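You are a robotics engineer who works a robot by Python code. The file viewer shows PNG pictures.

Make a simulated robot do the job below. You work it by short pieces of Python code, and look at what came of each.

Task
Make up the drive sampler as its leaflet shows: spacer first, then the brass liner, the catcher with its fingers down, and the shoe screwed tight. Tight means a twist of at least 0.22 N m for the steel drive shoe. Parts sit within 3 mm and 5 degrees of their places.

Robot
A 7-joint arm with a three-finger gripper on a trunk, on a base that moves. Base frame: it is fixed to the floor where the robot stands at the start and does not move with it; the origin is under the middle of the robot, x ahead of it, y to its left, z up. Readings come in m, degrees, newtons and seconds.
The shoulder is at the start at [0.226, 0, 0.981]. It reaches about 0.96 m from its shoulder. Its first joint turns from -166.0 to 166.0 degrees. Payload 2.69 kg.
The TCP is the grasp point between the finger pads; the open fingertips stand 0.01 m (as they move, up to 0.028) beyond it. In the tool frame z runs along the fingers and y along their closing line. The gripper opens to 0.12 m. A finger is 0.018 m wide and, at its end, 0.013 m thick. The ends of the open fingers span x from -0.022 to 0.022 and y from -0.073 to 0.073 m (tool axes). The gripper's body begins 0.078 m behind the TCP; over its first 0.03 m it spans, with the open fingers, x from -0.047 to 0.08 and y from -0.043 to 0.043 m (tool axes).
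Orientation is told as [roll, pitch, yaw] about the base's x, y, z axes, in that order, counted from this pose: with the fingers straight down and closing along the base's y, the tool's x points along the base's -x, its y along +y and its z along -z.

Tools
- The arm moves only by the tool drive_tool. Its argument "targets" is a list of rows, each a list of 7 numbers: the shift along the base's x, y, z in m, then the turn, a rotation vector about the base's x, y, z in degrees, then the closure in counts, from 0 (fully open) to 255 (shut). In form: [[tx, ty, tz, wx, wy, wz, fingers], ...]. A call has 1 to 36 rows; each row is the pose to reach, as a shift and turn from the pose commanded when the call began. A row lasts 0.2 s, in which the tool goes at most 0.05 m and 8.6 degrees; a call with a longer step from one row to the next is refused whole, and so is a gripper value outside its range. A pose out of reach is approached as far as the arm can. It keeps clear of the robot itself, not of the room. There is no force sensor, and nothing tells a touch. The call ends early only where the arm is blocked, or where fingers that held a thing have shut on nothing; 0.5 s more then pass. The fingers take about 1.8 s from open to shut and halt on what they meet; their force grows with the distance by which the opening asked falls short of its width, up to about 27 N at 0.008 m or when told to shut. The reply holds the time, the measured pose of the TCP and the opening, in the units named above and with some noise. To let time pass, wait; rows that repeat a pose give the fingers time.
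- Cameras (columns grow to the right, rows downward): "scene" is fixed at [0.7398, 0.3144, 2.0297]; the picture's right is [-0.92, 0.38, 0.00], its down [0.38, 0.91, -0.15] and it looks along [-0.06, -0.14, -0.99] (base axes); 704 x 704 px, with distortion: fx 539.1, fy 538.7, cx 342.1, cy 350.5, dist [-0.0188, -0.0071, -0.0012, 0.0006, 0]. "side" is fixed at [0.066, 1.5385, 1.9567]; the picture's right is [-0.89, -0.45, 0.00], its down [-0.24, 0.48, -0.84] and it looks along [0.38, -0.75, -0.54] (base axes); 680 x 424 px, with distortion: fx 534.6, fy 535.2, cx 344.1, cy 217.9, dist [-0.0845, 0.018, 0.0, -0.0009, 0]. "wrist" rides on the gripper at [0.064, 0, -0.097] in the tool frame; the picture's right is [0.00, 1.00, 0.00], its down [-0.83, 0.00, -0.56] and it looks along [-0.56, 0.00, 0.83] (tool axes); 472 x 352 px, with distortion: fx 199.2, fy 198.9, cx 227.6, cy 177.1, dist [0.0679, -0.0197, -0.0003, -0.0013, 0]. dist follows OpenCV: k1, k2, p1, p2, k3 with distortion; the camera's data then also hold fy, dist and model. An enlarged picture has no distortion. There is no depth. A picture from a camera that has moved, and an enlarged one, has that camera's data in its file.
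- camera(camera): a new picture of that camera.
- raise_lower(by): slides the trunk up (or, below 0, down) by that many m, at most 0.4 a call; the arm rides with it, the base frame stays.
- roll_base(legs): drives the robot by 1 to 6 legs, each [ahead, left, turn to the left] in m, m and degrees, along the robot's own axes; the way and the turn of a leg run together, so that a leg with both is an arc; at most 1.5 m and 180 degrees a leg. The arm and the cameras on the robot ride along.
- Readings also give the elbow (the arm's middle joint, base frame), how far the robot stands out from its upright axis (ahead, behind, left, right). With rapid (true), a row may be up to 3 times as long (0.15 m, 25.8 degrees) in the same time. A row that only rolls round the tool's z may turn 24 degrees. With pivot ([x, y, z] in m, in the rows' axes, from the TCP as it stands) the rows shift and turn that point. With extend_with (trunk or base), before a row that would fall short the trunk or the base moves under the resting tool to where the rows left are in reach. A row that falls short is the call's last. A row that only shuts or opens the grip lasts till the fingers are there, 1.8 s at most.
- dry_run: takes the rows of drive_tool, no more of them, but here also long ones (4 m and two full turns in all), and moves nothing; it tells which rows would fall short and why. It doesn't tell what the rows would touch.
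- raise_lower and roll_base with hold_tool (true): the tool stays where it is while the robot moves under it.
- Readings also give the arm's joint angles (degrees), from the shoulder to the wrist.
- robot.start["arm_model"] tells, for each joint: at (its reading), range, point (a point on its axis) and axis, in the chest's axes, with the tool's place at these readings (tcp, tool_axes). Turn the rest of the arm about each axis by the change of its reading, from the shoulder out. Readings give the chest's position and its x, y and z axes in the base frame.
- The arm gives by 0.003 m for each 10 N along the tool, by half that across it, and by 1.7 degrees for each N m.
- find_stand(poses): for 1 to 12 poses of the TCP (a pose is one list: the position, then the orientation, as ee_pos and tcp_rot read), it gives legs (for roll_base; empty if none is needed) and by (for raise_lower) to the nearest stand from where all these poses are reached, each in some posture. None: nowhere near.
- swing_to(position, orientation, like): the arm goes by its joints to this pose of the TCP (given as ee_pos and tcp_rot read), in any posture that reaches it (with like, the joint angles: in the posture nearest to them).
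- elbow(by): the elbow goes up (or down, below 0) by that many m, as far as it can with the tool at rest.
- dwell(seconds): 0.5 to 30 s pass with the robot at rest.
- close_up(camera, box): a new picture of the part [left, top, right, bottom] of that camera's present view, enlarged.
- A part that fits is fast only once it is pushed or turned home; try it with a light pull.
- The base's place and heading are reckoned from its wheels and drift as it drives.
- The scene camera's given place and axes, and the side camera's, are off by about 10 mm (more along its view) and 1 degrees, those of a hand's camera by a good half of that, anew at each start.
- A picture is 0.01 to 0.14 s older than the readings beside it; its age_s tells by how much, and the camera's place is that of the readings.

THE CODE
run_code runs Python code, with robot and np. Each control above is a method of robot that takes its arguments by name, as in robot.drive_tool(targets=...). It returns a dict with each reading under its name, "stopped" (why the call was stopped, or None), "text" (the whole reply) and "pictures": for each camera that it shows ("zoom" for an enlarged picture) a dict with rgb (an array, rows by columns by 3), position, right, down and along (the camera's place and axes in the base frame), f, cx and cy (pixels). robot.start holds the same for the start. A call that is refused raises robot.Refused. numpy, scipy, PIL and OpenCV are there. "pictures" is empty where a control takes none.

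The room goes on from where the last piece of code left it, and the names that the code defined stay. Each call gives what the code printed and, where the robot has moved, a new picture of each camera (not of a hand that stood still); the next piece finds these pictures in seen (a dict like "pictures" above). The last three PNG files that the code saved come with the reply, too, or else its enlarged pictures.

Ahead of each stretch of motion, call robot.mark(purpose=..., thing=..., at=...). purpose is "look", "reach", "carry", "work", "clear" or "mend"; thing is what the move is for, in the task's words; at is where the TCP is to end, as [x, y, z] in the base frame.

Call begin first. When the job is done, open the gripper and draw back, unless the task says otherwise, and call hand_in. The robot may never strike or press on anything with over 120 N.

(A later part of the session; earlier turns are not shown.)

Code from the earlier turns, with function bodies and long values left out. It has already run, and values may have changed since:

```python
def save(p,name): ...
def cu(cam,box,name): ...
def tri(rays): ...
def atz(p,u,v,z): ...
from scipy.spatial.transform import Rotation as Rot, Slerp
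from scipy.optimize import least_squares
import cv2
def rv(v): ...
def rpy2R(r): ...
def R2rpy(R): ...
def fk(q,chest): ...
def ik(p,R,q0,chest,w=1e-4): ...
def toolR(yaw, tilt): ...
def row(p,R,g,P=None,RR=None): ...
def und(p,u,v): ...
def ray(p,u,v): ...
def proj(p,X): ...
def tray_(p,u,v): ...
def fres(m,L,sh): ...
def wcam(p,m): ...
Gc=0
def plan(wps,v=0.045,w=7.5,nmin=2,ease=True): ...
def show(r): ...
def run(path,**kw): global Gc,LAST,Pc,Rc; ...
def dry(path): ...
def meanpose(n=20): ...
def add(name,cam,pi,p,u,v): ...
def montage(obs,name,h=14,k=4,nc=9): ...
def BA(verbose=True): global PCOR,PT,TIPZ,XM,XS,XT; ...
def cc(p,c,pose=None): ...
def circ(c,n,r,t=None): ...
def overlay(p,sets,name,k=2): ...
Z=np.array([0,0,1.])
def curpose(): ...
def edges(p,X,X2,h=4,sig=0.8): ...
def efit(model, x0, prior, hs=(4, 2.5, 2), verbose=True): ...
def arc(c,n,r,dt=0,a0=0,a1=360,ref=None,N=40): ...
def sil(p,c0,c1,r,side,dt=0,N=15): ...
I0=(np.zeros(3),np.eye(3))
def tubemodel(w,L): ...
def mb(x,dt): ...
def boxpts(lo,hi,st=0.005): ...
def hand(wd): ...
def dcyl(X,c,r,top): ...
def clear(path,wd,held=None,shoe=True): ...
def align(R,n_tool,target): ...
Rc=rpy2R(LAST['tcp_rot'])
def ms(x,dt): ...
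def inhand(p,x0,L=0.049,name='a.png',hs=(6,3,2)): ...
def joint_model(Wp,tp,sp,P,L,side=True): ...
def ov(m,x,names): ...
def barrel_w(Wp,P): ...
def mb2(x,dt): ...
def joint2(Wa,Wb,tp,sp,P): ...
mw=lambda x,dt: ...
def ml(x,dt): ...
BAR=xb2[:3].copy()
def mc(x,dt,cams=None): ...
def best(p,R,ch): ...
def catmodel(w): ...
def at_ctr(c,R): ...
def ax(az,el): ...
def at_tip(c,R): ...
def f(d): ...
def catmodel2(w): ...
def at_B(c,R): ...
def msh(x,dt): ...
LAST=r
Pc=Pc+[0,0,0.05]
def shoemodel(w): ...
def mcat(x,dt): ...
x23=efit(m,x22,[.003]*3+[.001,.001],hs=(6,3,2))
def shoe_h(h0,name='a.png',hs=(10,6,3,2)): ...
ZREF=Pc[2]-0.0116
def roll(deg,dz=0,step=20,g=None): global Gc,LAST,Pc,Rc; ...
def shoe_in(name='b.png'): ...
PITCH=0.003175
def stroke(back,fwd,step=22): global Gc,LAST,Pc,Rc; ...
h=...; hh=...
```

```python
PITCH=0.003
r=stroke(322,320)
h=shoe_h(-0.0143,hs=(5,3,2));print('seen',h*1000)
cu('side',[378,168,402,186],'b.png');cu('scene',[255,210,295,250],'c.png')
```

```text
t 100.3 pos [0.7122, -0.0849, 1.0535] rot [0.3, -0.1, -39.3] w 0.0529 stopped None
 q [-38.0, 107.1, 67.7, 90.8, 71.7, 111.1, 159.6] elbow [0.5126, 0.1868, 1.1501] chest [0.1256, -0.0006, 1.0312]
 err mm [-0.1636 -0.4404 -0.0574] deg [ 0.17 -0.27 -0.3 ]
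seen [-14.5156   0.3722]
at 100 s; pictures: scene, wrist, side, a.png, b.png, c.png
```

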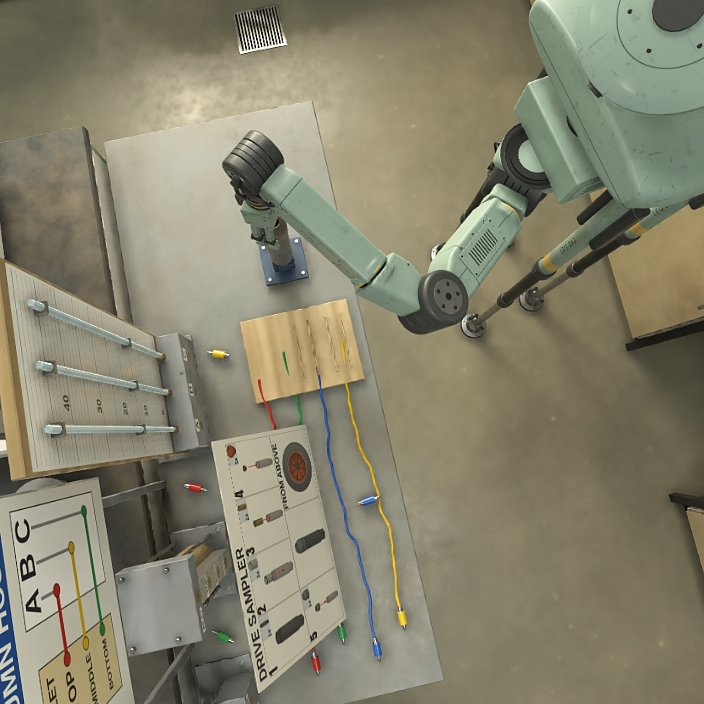

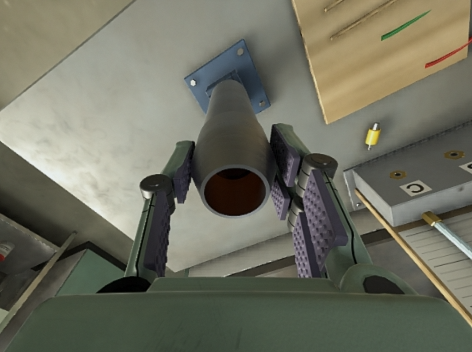

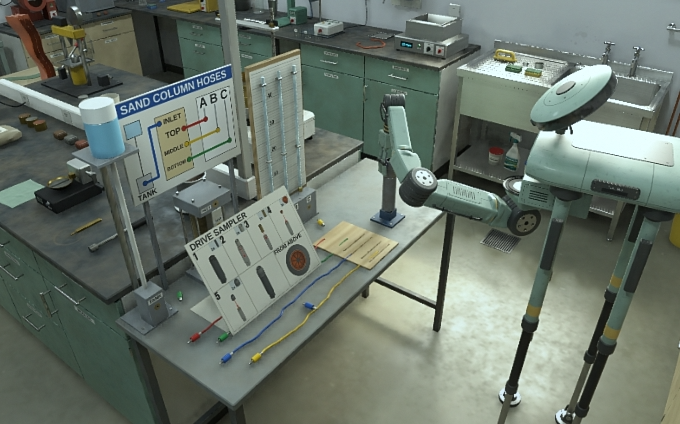

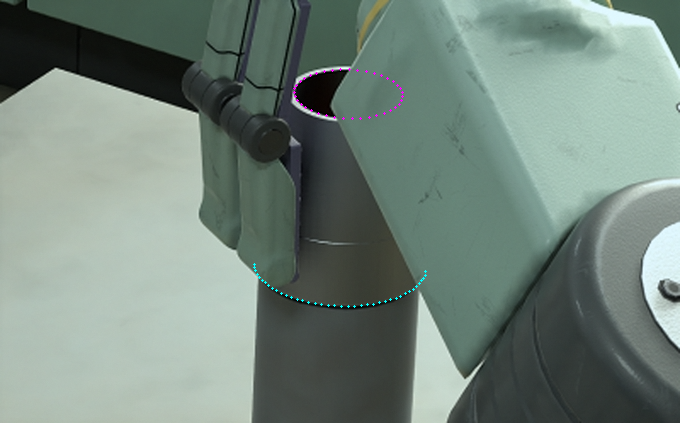

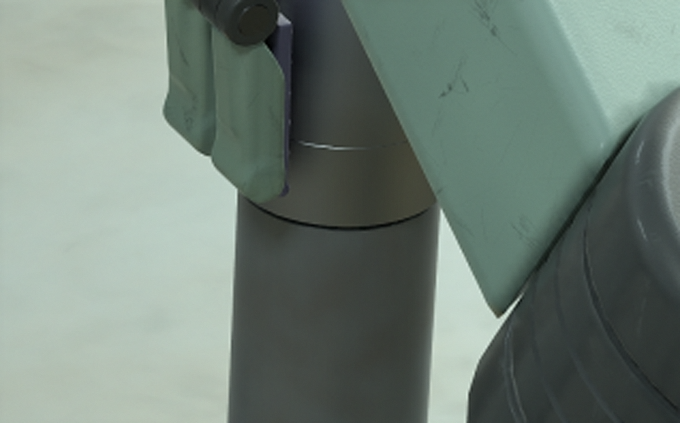

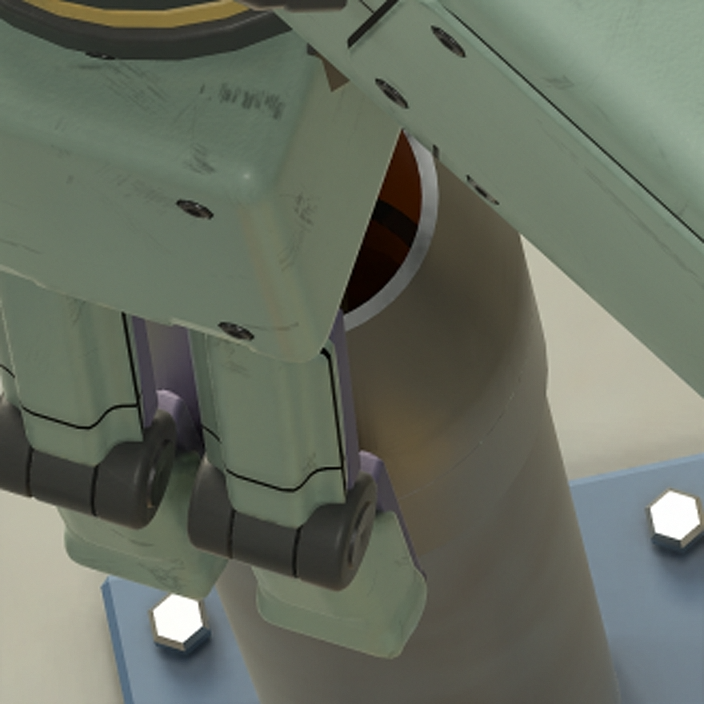

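```python
def lag(r): return np.degrees(Rot.from_matrix(rpy2R(r['tcp_rot'])@Rc.T).as_rotvec())[2]
r=stroke(275,130);tot=130
while lag(r)<0.6 and tot<255 and not r['stopped']:
    st=15 if lag(r)<0.15 else 8
    r=roll(-st,-PITCH*st/360,step=8);tot+=st;print('TOTAL',tot,'lag',lag(r))
h=shoe_h(-0.0157,hs=(4,3,2));print('seen',h*1000)
cu('side',[378,168,402,186],'b.png');cu('wrist',[155,35,315,235],'c.png')
```

```text
t 106.8 pos [0.7122, -0.0864, 1.0534] rot [0.0, 0.3, 106.1] w 0.0529 stopped None
 q [-38.6, 108.5, 69.1, 90.4, 70.1, 109.5, 15.1] elbow [0.5078, 0.185, 1.1577] chest [0.1256, -0.0007, 1.0307]
 err mm [-0.1636 -1.9404  0.9259] deg [-0.29 -0.08  0.1 ]
t 107.6 pos [0.7118, -0.0862, 1.0533] rot [-0.2, 0.0, 91.7] w 0.0529 stopped None
 q [-39.1, 109.6, 70.0, 90.6, 69.1, 108.4, 29.9] elbow [0.5062, 0.1862, 1.1632] chest [0.1254, 0.0001, 1.0301]
 err mm [-0.5636 -1.7404  0.9509] deg [ 0.  -0.2  0.7]
TOTAL 145 lag 0.6999992892223613
seen [-15.7553   0.3187]
at 108 s; pictures: scene, wrist, side, a.png, b.png, c.png
```

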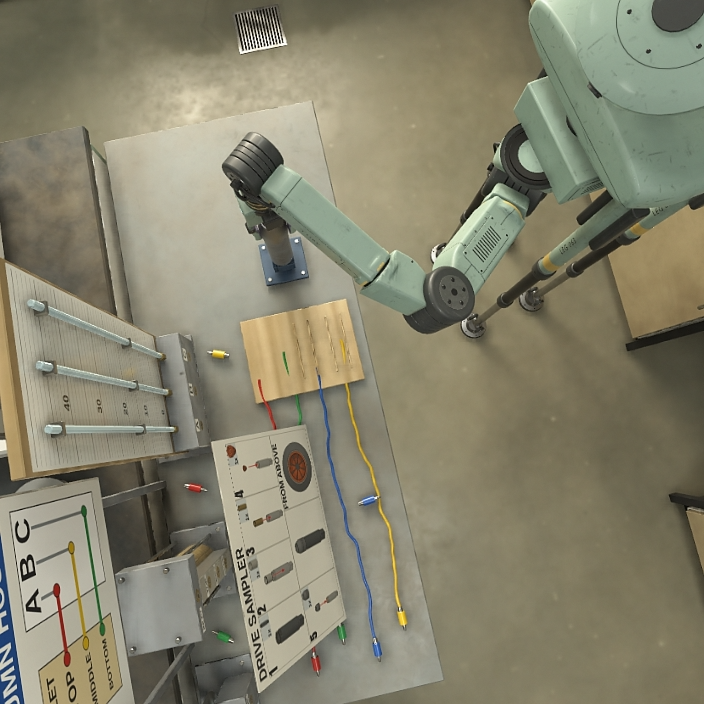

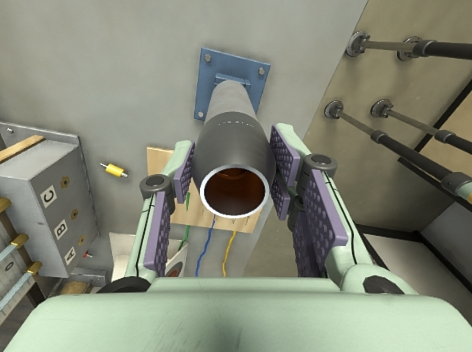

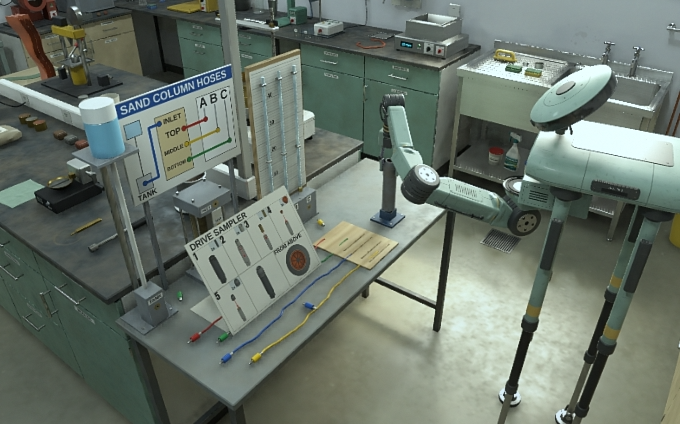

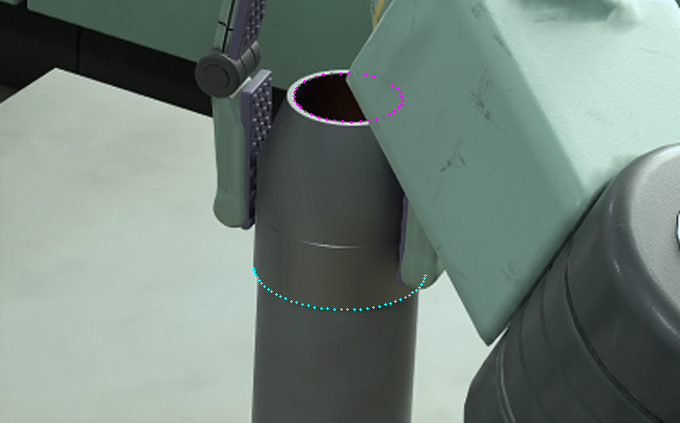

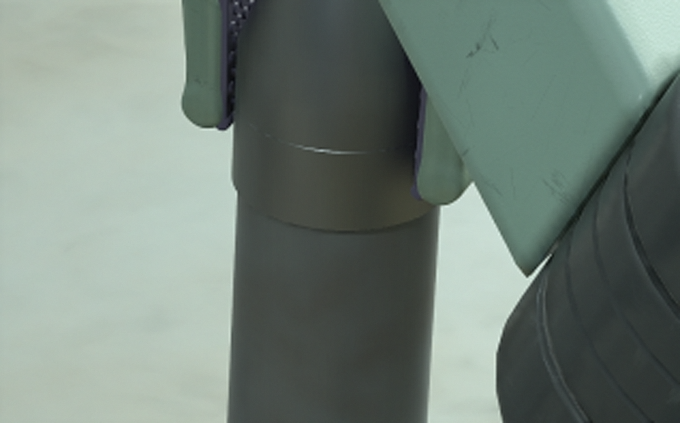

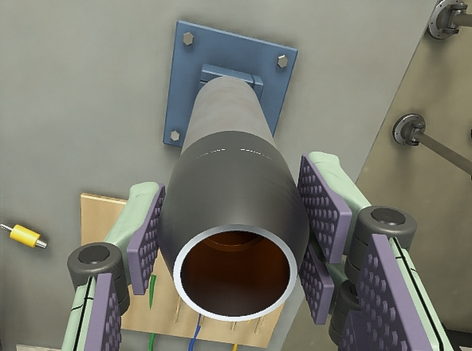

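```python
meanpose(1);print(R2rpy(Rc))
r=roll(-6,0,step=3);print('lag',lag(r))
WA=robot.camera(camera='wrist')['pictures']['wrist']
cu('wrist',[155,35,315,235],'c.png')
```

```text
pose [ 0.7133 -0.0855  1.0539] [-0.0633  0.1799 91.9378] sd [0. 0. 0.] [0. 0. 0.]
[ 0.  0. 91.]
t 108.5 pos [0.7126, -0.0838, 1.0533] rot [-0.1, 0.2, 85.6] w 0.0529 stopped None
 q [-39.0, 109.0, 69.4, 90.6, 69.7, 108.9, 35.9] elbow [0.5093, 0.1863, 1.1606] chest [0.1254, 0.0001, 1.0302]
 err mm [0.2364 0.6596 0.9509] deg [-0.21 -0.08  0.6 ]
lag 0.6001737713792896
at 108 s; pictures: scene, wrist, side, c.png
```

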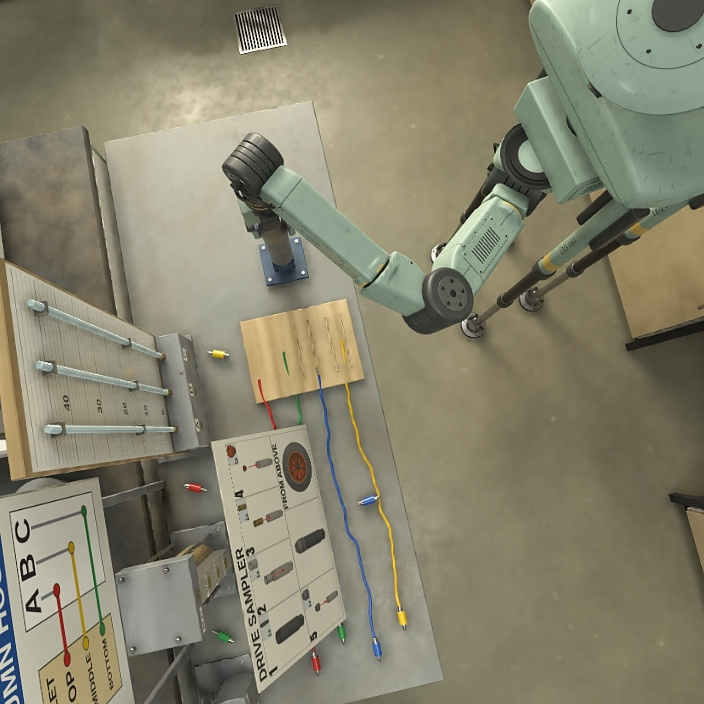

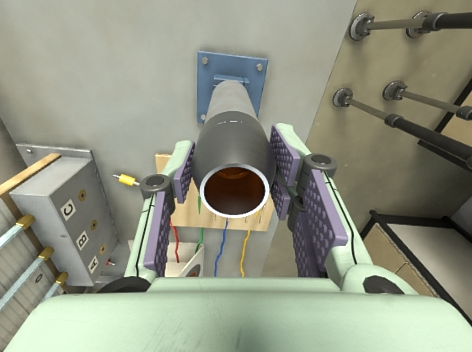

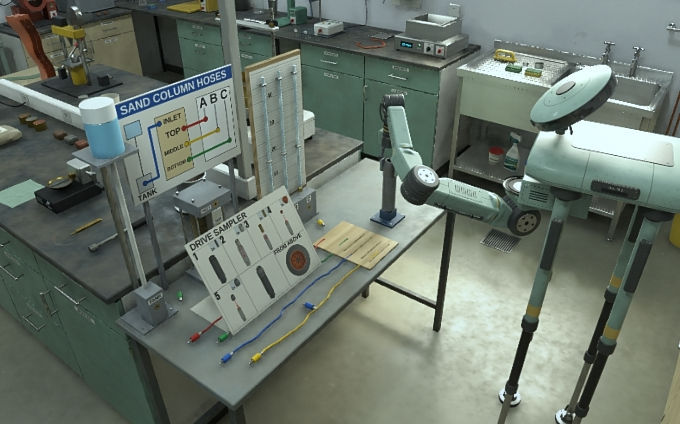

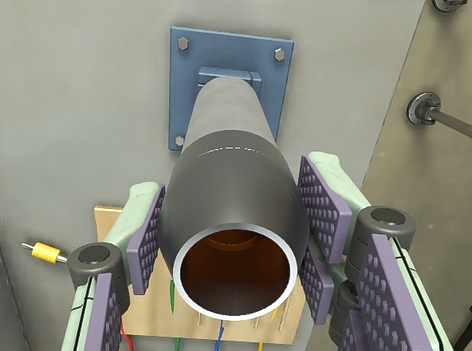

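```python
Pa=meanpose(1)
boxes=[[0,0,236,176],[236,0,472,176],[0,110,200,260],[272,110,472,260]]
ia=[cu('wrist',b,'x.png') for b in boxes]
robot.mark(purpose='clear',thing='steel drive shoe',at=[0.62,-0.10,1.13])
r=run([(Pc,Rc,70)])
ib=[cu('wrist',b,'x.png') for b in boxes]
Da=[];Db=[]
for a,b in zip(ia,ib):
    ga,gb=[cv2.cvtColor(np.asarray(p['rgb']).astype('uint8'),cv2.COLOR_RGB2GRAY) for p in(a,b)]
    c=cv2.goodFeaturesToTrack(ga,120,0.03,8);c2,st,er=cv2.calcOpticalFlowPyrLK(ga,gb,c,None)
    wa,wb=cc(a,'W',I0),cc(b,'W',I0)
    for u,v,s_,e in zip(c[:,0],c2[:,0],st[:,0],er[:,0]):
        if s_ and e<8: Da.append(ray(wa,*u)[1]);Db.append(ray(wb,*v)[1])
Da,Db=np.array(Da),np.array(Db)
s=least_squares(lambda x:(Db@rv(x).T-Da).ravel()/0.0007,np.zeros(3),loss='cauchy');print(len(Da),'spring-back (tool axes, deg)',s.x,'median res',np.median(np.abs(s.fun)),'twist Nm',s.x[2]/1.7)
```

```text
pose [ 0.713  -0.0848  1.0541] [-0.0808  0.2404 85.7868] sd [0. 0. 0.] [0. 0. 0.]
t 109.4 pos [0.7114, -0.0843, 1.0538] rot [0.3, 0.1, 85.1] w 0.0869 stopped None
 q [-38.8, 109.0, 69.6, 90.3, 69.5, 109.3, 36.5] elbow [0.5108, 0.1853, 1.1614] chest [0.1252, 0.0002, 1.0302]
 err mm [-0.9636  0.1596  1.4509] deg [-0.07  0.31  0.1 ]
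89 spring-back (tool axes, deg) [-0.4976 -0.147   0.6389] median res 0.1710234240567424 twist Nm 0.37581614215688497
at 109 s; pictures: scene, wrist, side, x.png
```

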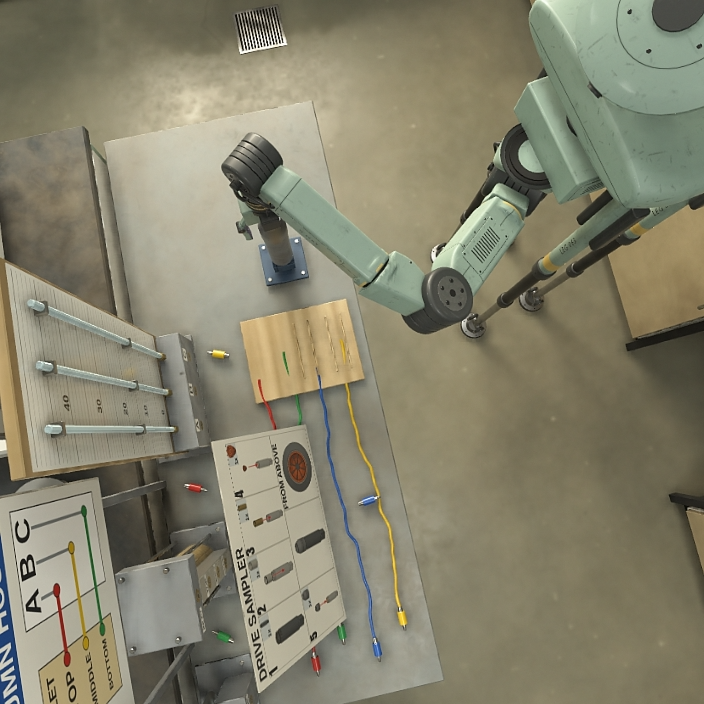

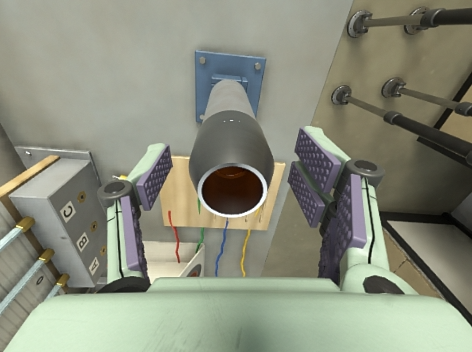

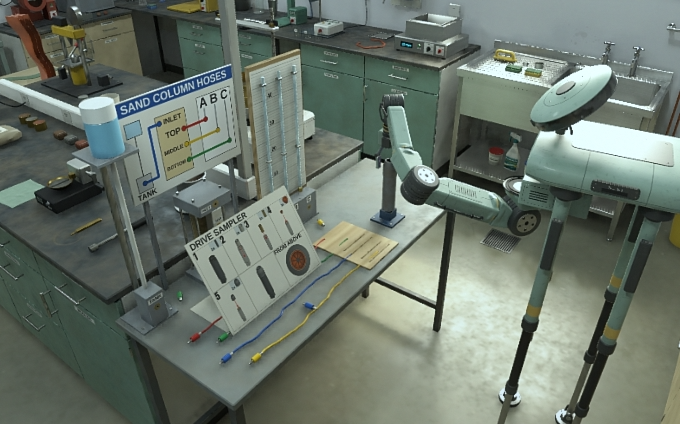

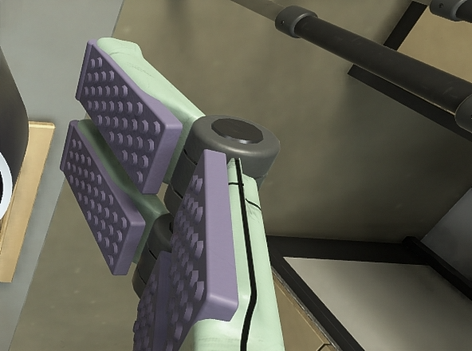

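```python
ex=Rc[:,0]
path=plan([(Pc+0.025*ex+0.035*Z,Rc,35),(Pc+0.075*ex+[-0.02,0,0.055],Rc,0),([0.60,-0.21,1.11],Rc,0)],v=0.028)
SHOE=BAR+[0,0,0.0445];clear(path,0.087)
if dry(path):
    robot.mark(purpose='clear',thing='steel drive shoe',at=[0.60,-0.21,1.11])
    r=run(path)
TF=cu('scene',[250,200,300,250],'x.png');SF=cu('side',[370,152,410,188],'x.png');tf,sf=cc(TF,'T'),cc(SF,'S')
def m(x,dt):
    c=x[:3];n=np.array([x[3],x[4],1]);n/=np.linalg.norm(n);T=c+0.0602*n
    return [(sf,arc(T,n,0.0167,dt)),(sf,arc(c+0.0003*n,n,0.027,dt,-85,85,sf['position']-c)),(tf,arc(T,n,0.0167,dt)),(tf,arc(c+0.0003*n,n,0.027,dt,-80,80,tf['position']-c))]
xf=efit(m,[*(BAR-0.0158*Z),0,0],[.003]*3+[.02,.02],hs=(6,3,2));print((xf[:3]-BAR)*1000,np.degrees(xf[3:]))
save(TF,'a.png');cu('side',[310,150,430,275],'b.png')
```

```text
fing barrel/shoe/tray/leaflet mm [ 22.   14.4 209.4 373. ] at [0 0 0 0] of 10
knuck barrel/shoe/tray/leaflet mm [ 51.8  20.7 249.4 374.4] at [0 0 0 0] of 10
body barrel/shoe/tray/leaflet mm [107.2  62.7 309.2 369.9] at [0 0 0 0] of 10
10 every row is in reach
t 111.7 pos [0.6002, -0.2112, 1.1097] rot [0.0, 0.1, 85.0] w 0.1203 stopped None
 q [-27.7, 118.0, 64.8, 96.6, 57.5, 108.5, 14.2] elbow [0.5136, 0.1153, 1.2125] chest [0.1252, 0.0001, 1.0302]
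 err mm [ 0.2 -1.2 -0.3] deg [-0.1   0.01  0.  ]
fit [ 0.7127 -0.085   1.0139 -0.0019  0.0005] med px 0.25200070756797394
[  0.04     0.0911 -15.5342] [-0.1107  0.0274]
at 112 s; pictures: scene, wrist, side, x.png, a.png, b.png
```

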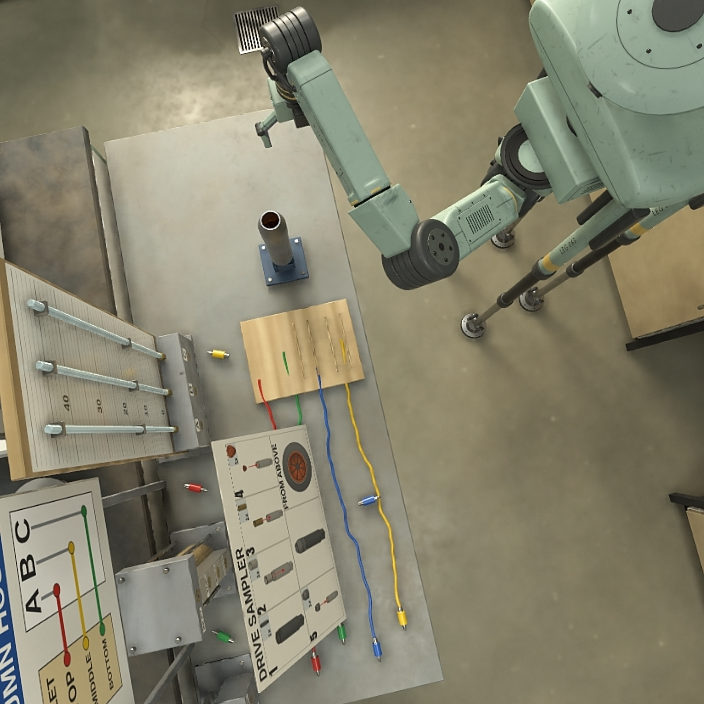

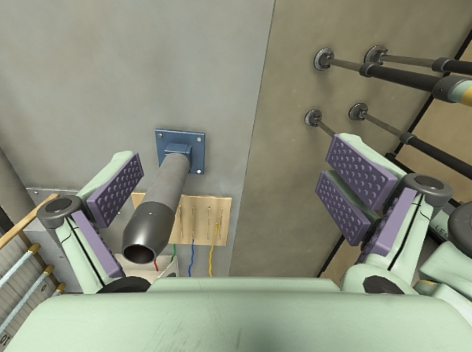

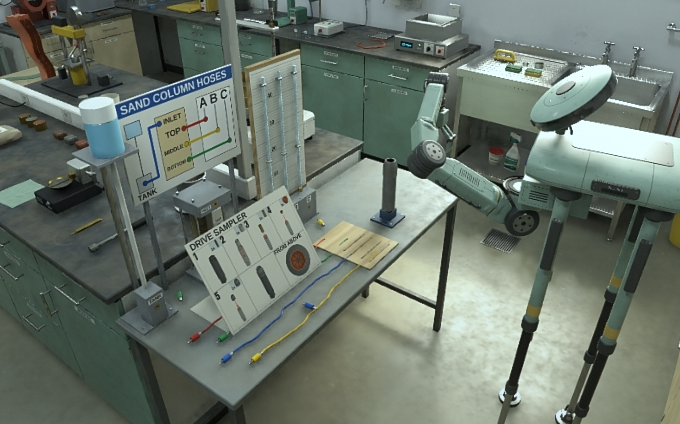

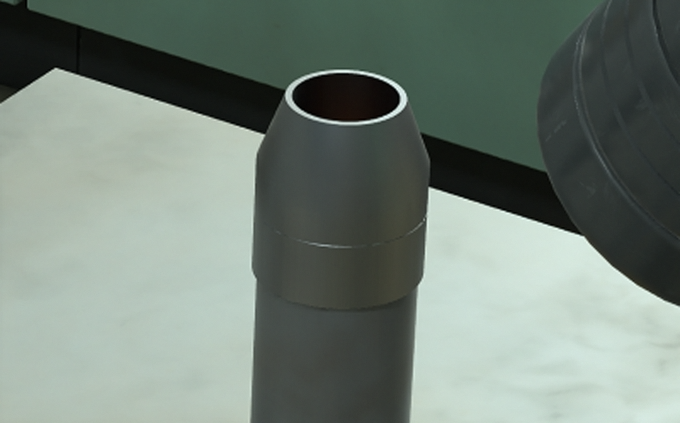

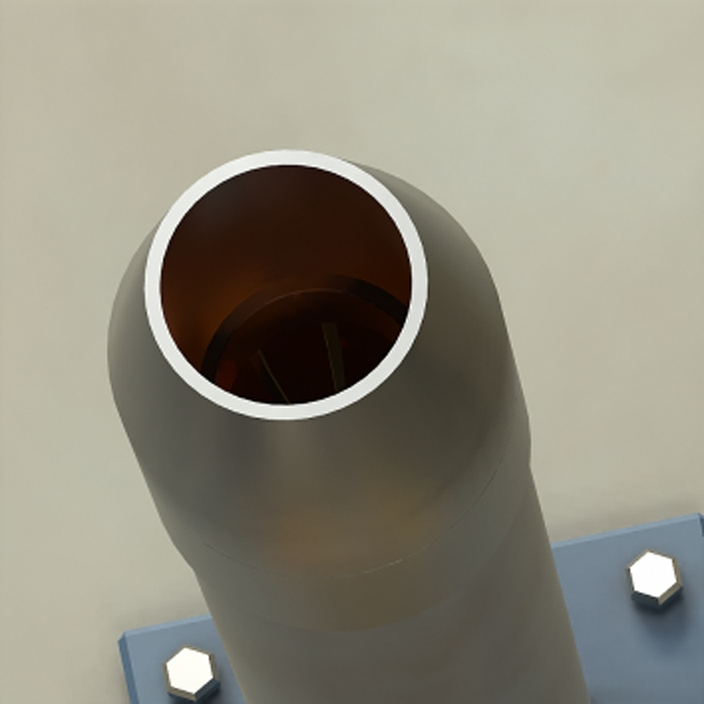

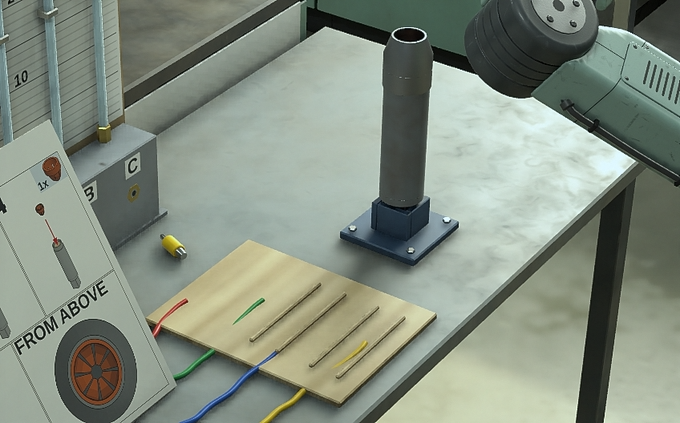

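Request:
hand_in()

```text
Handed in.
```

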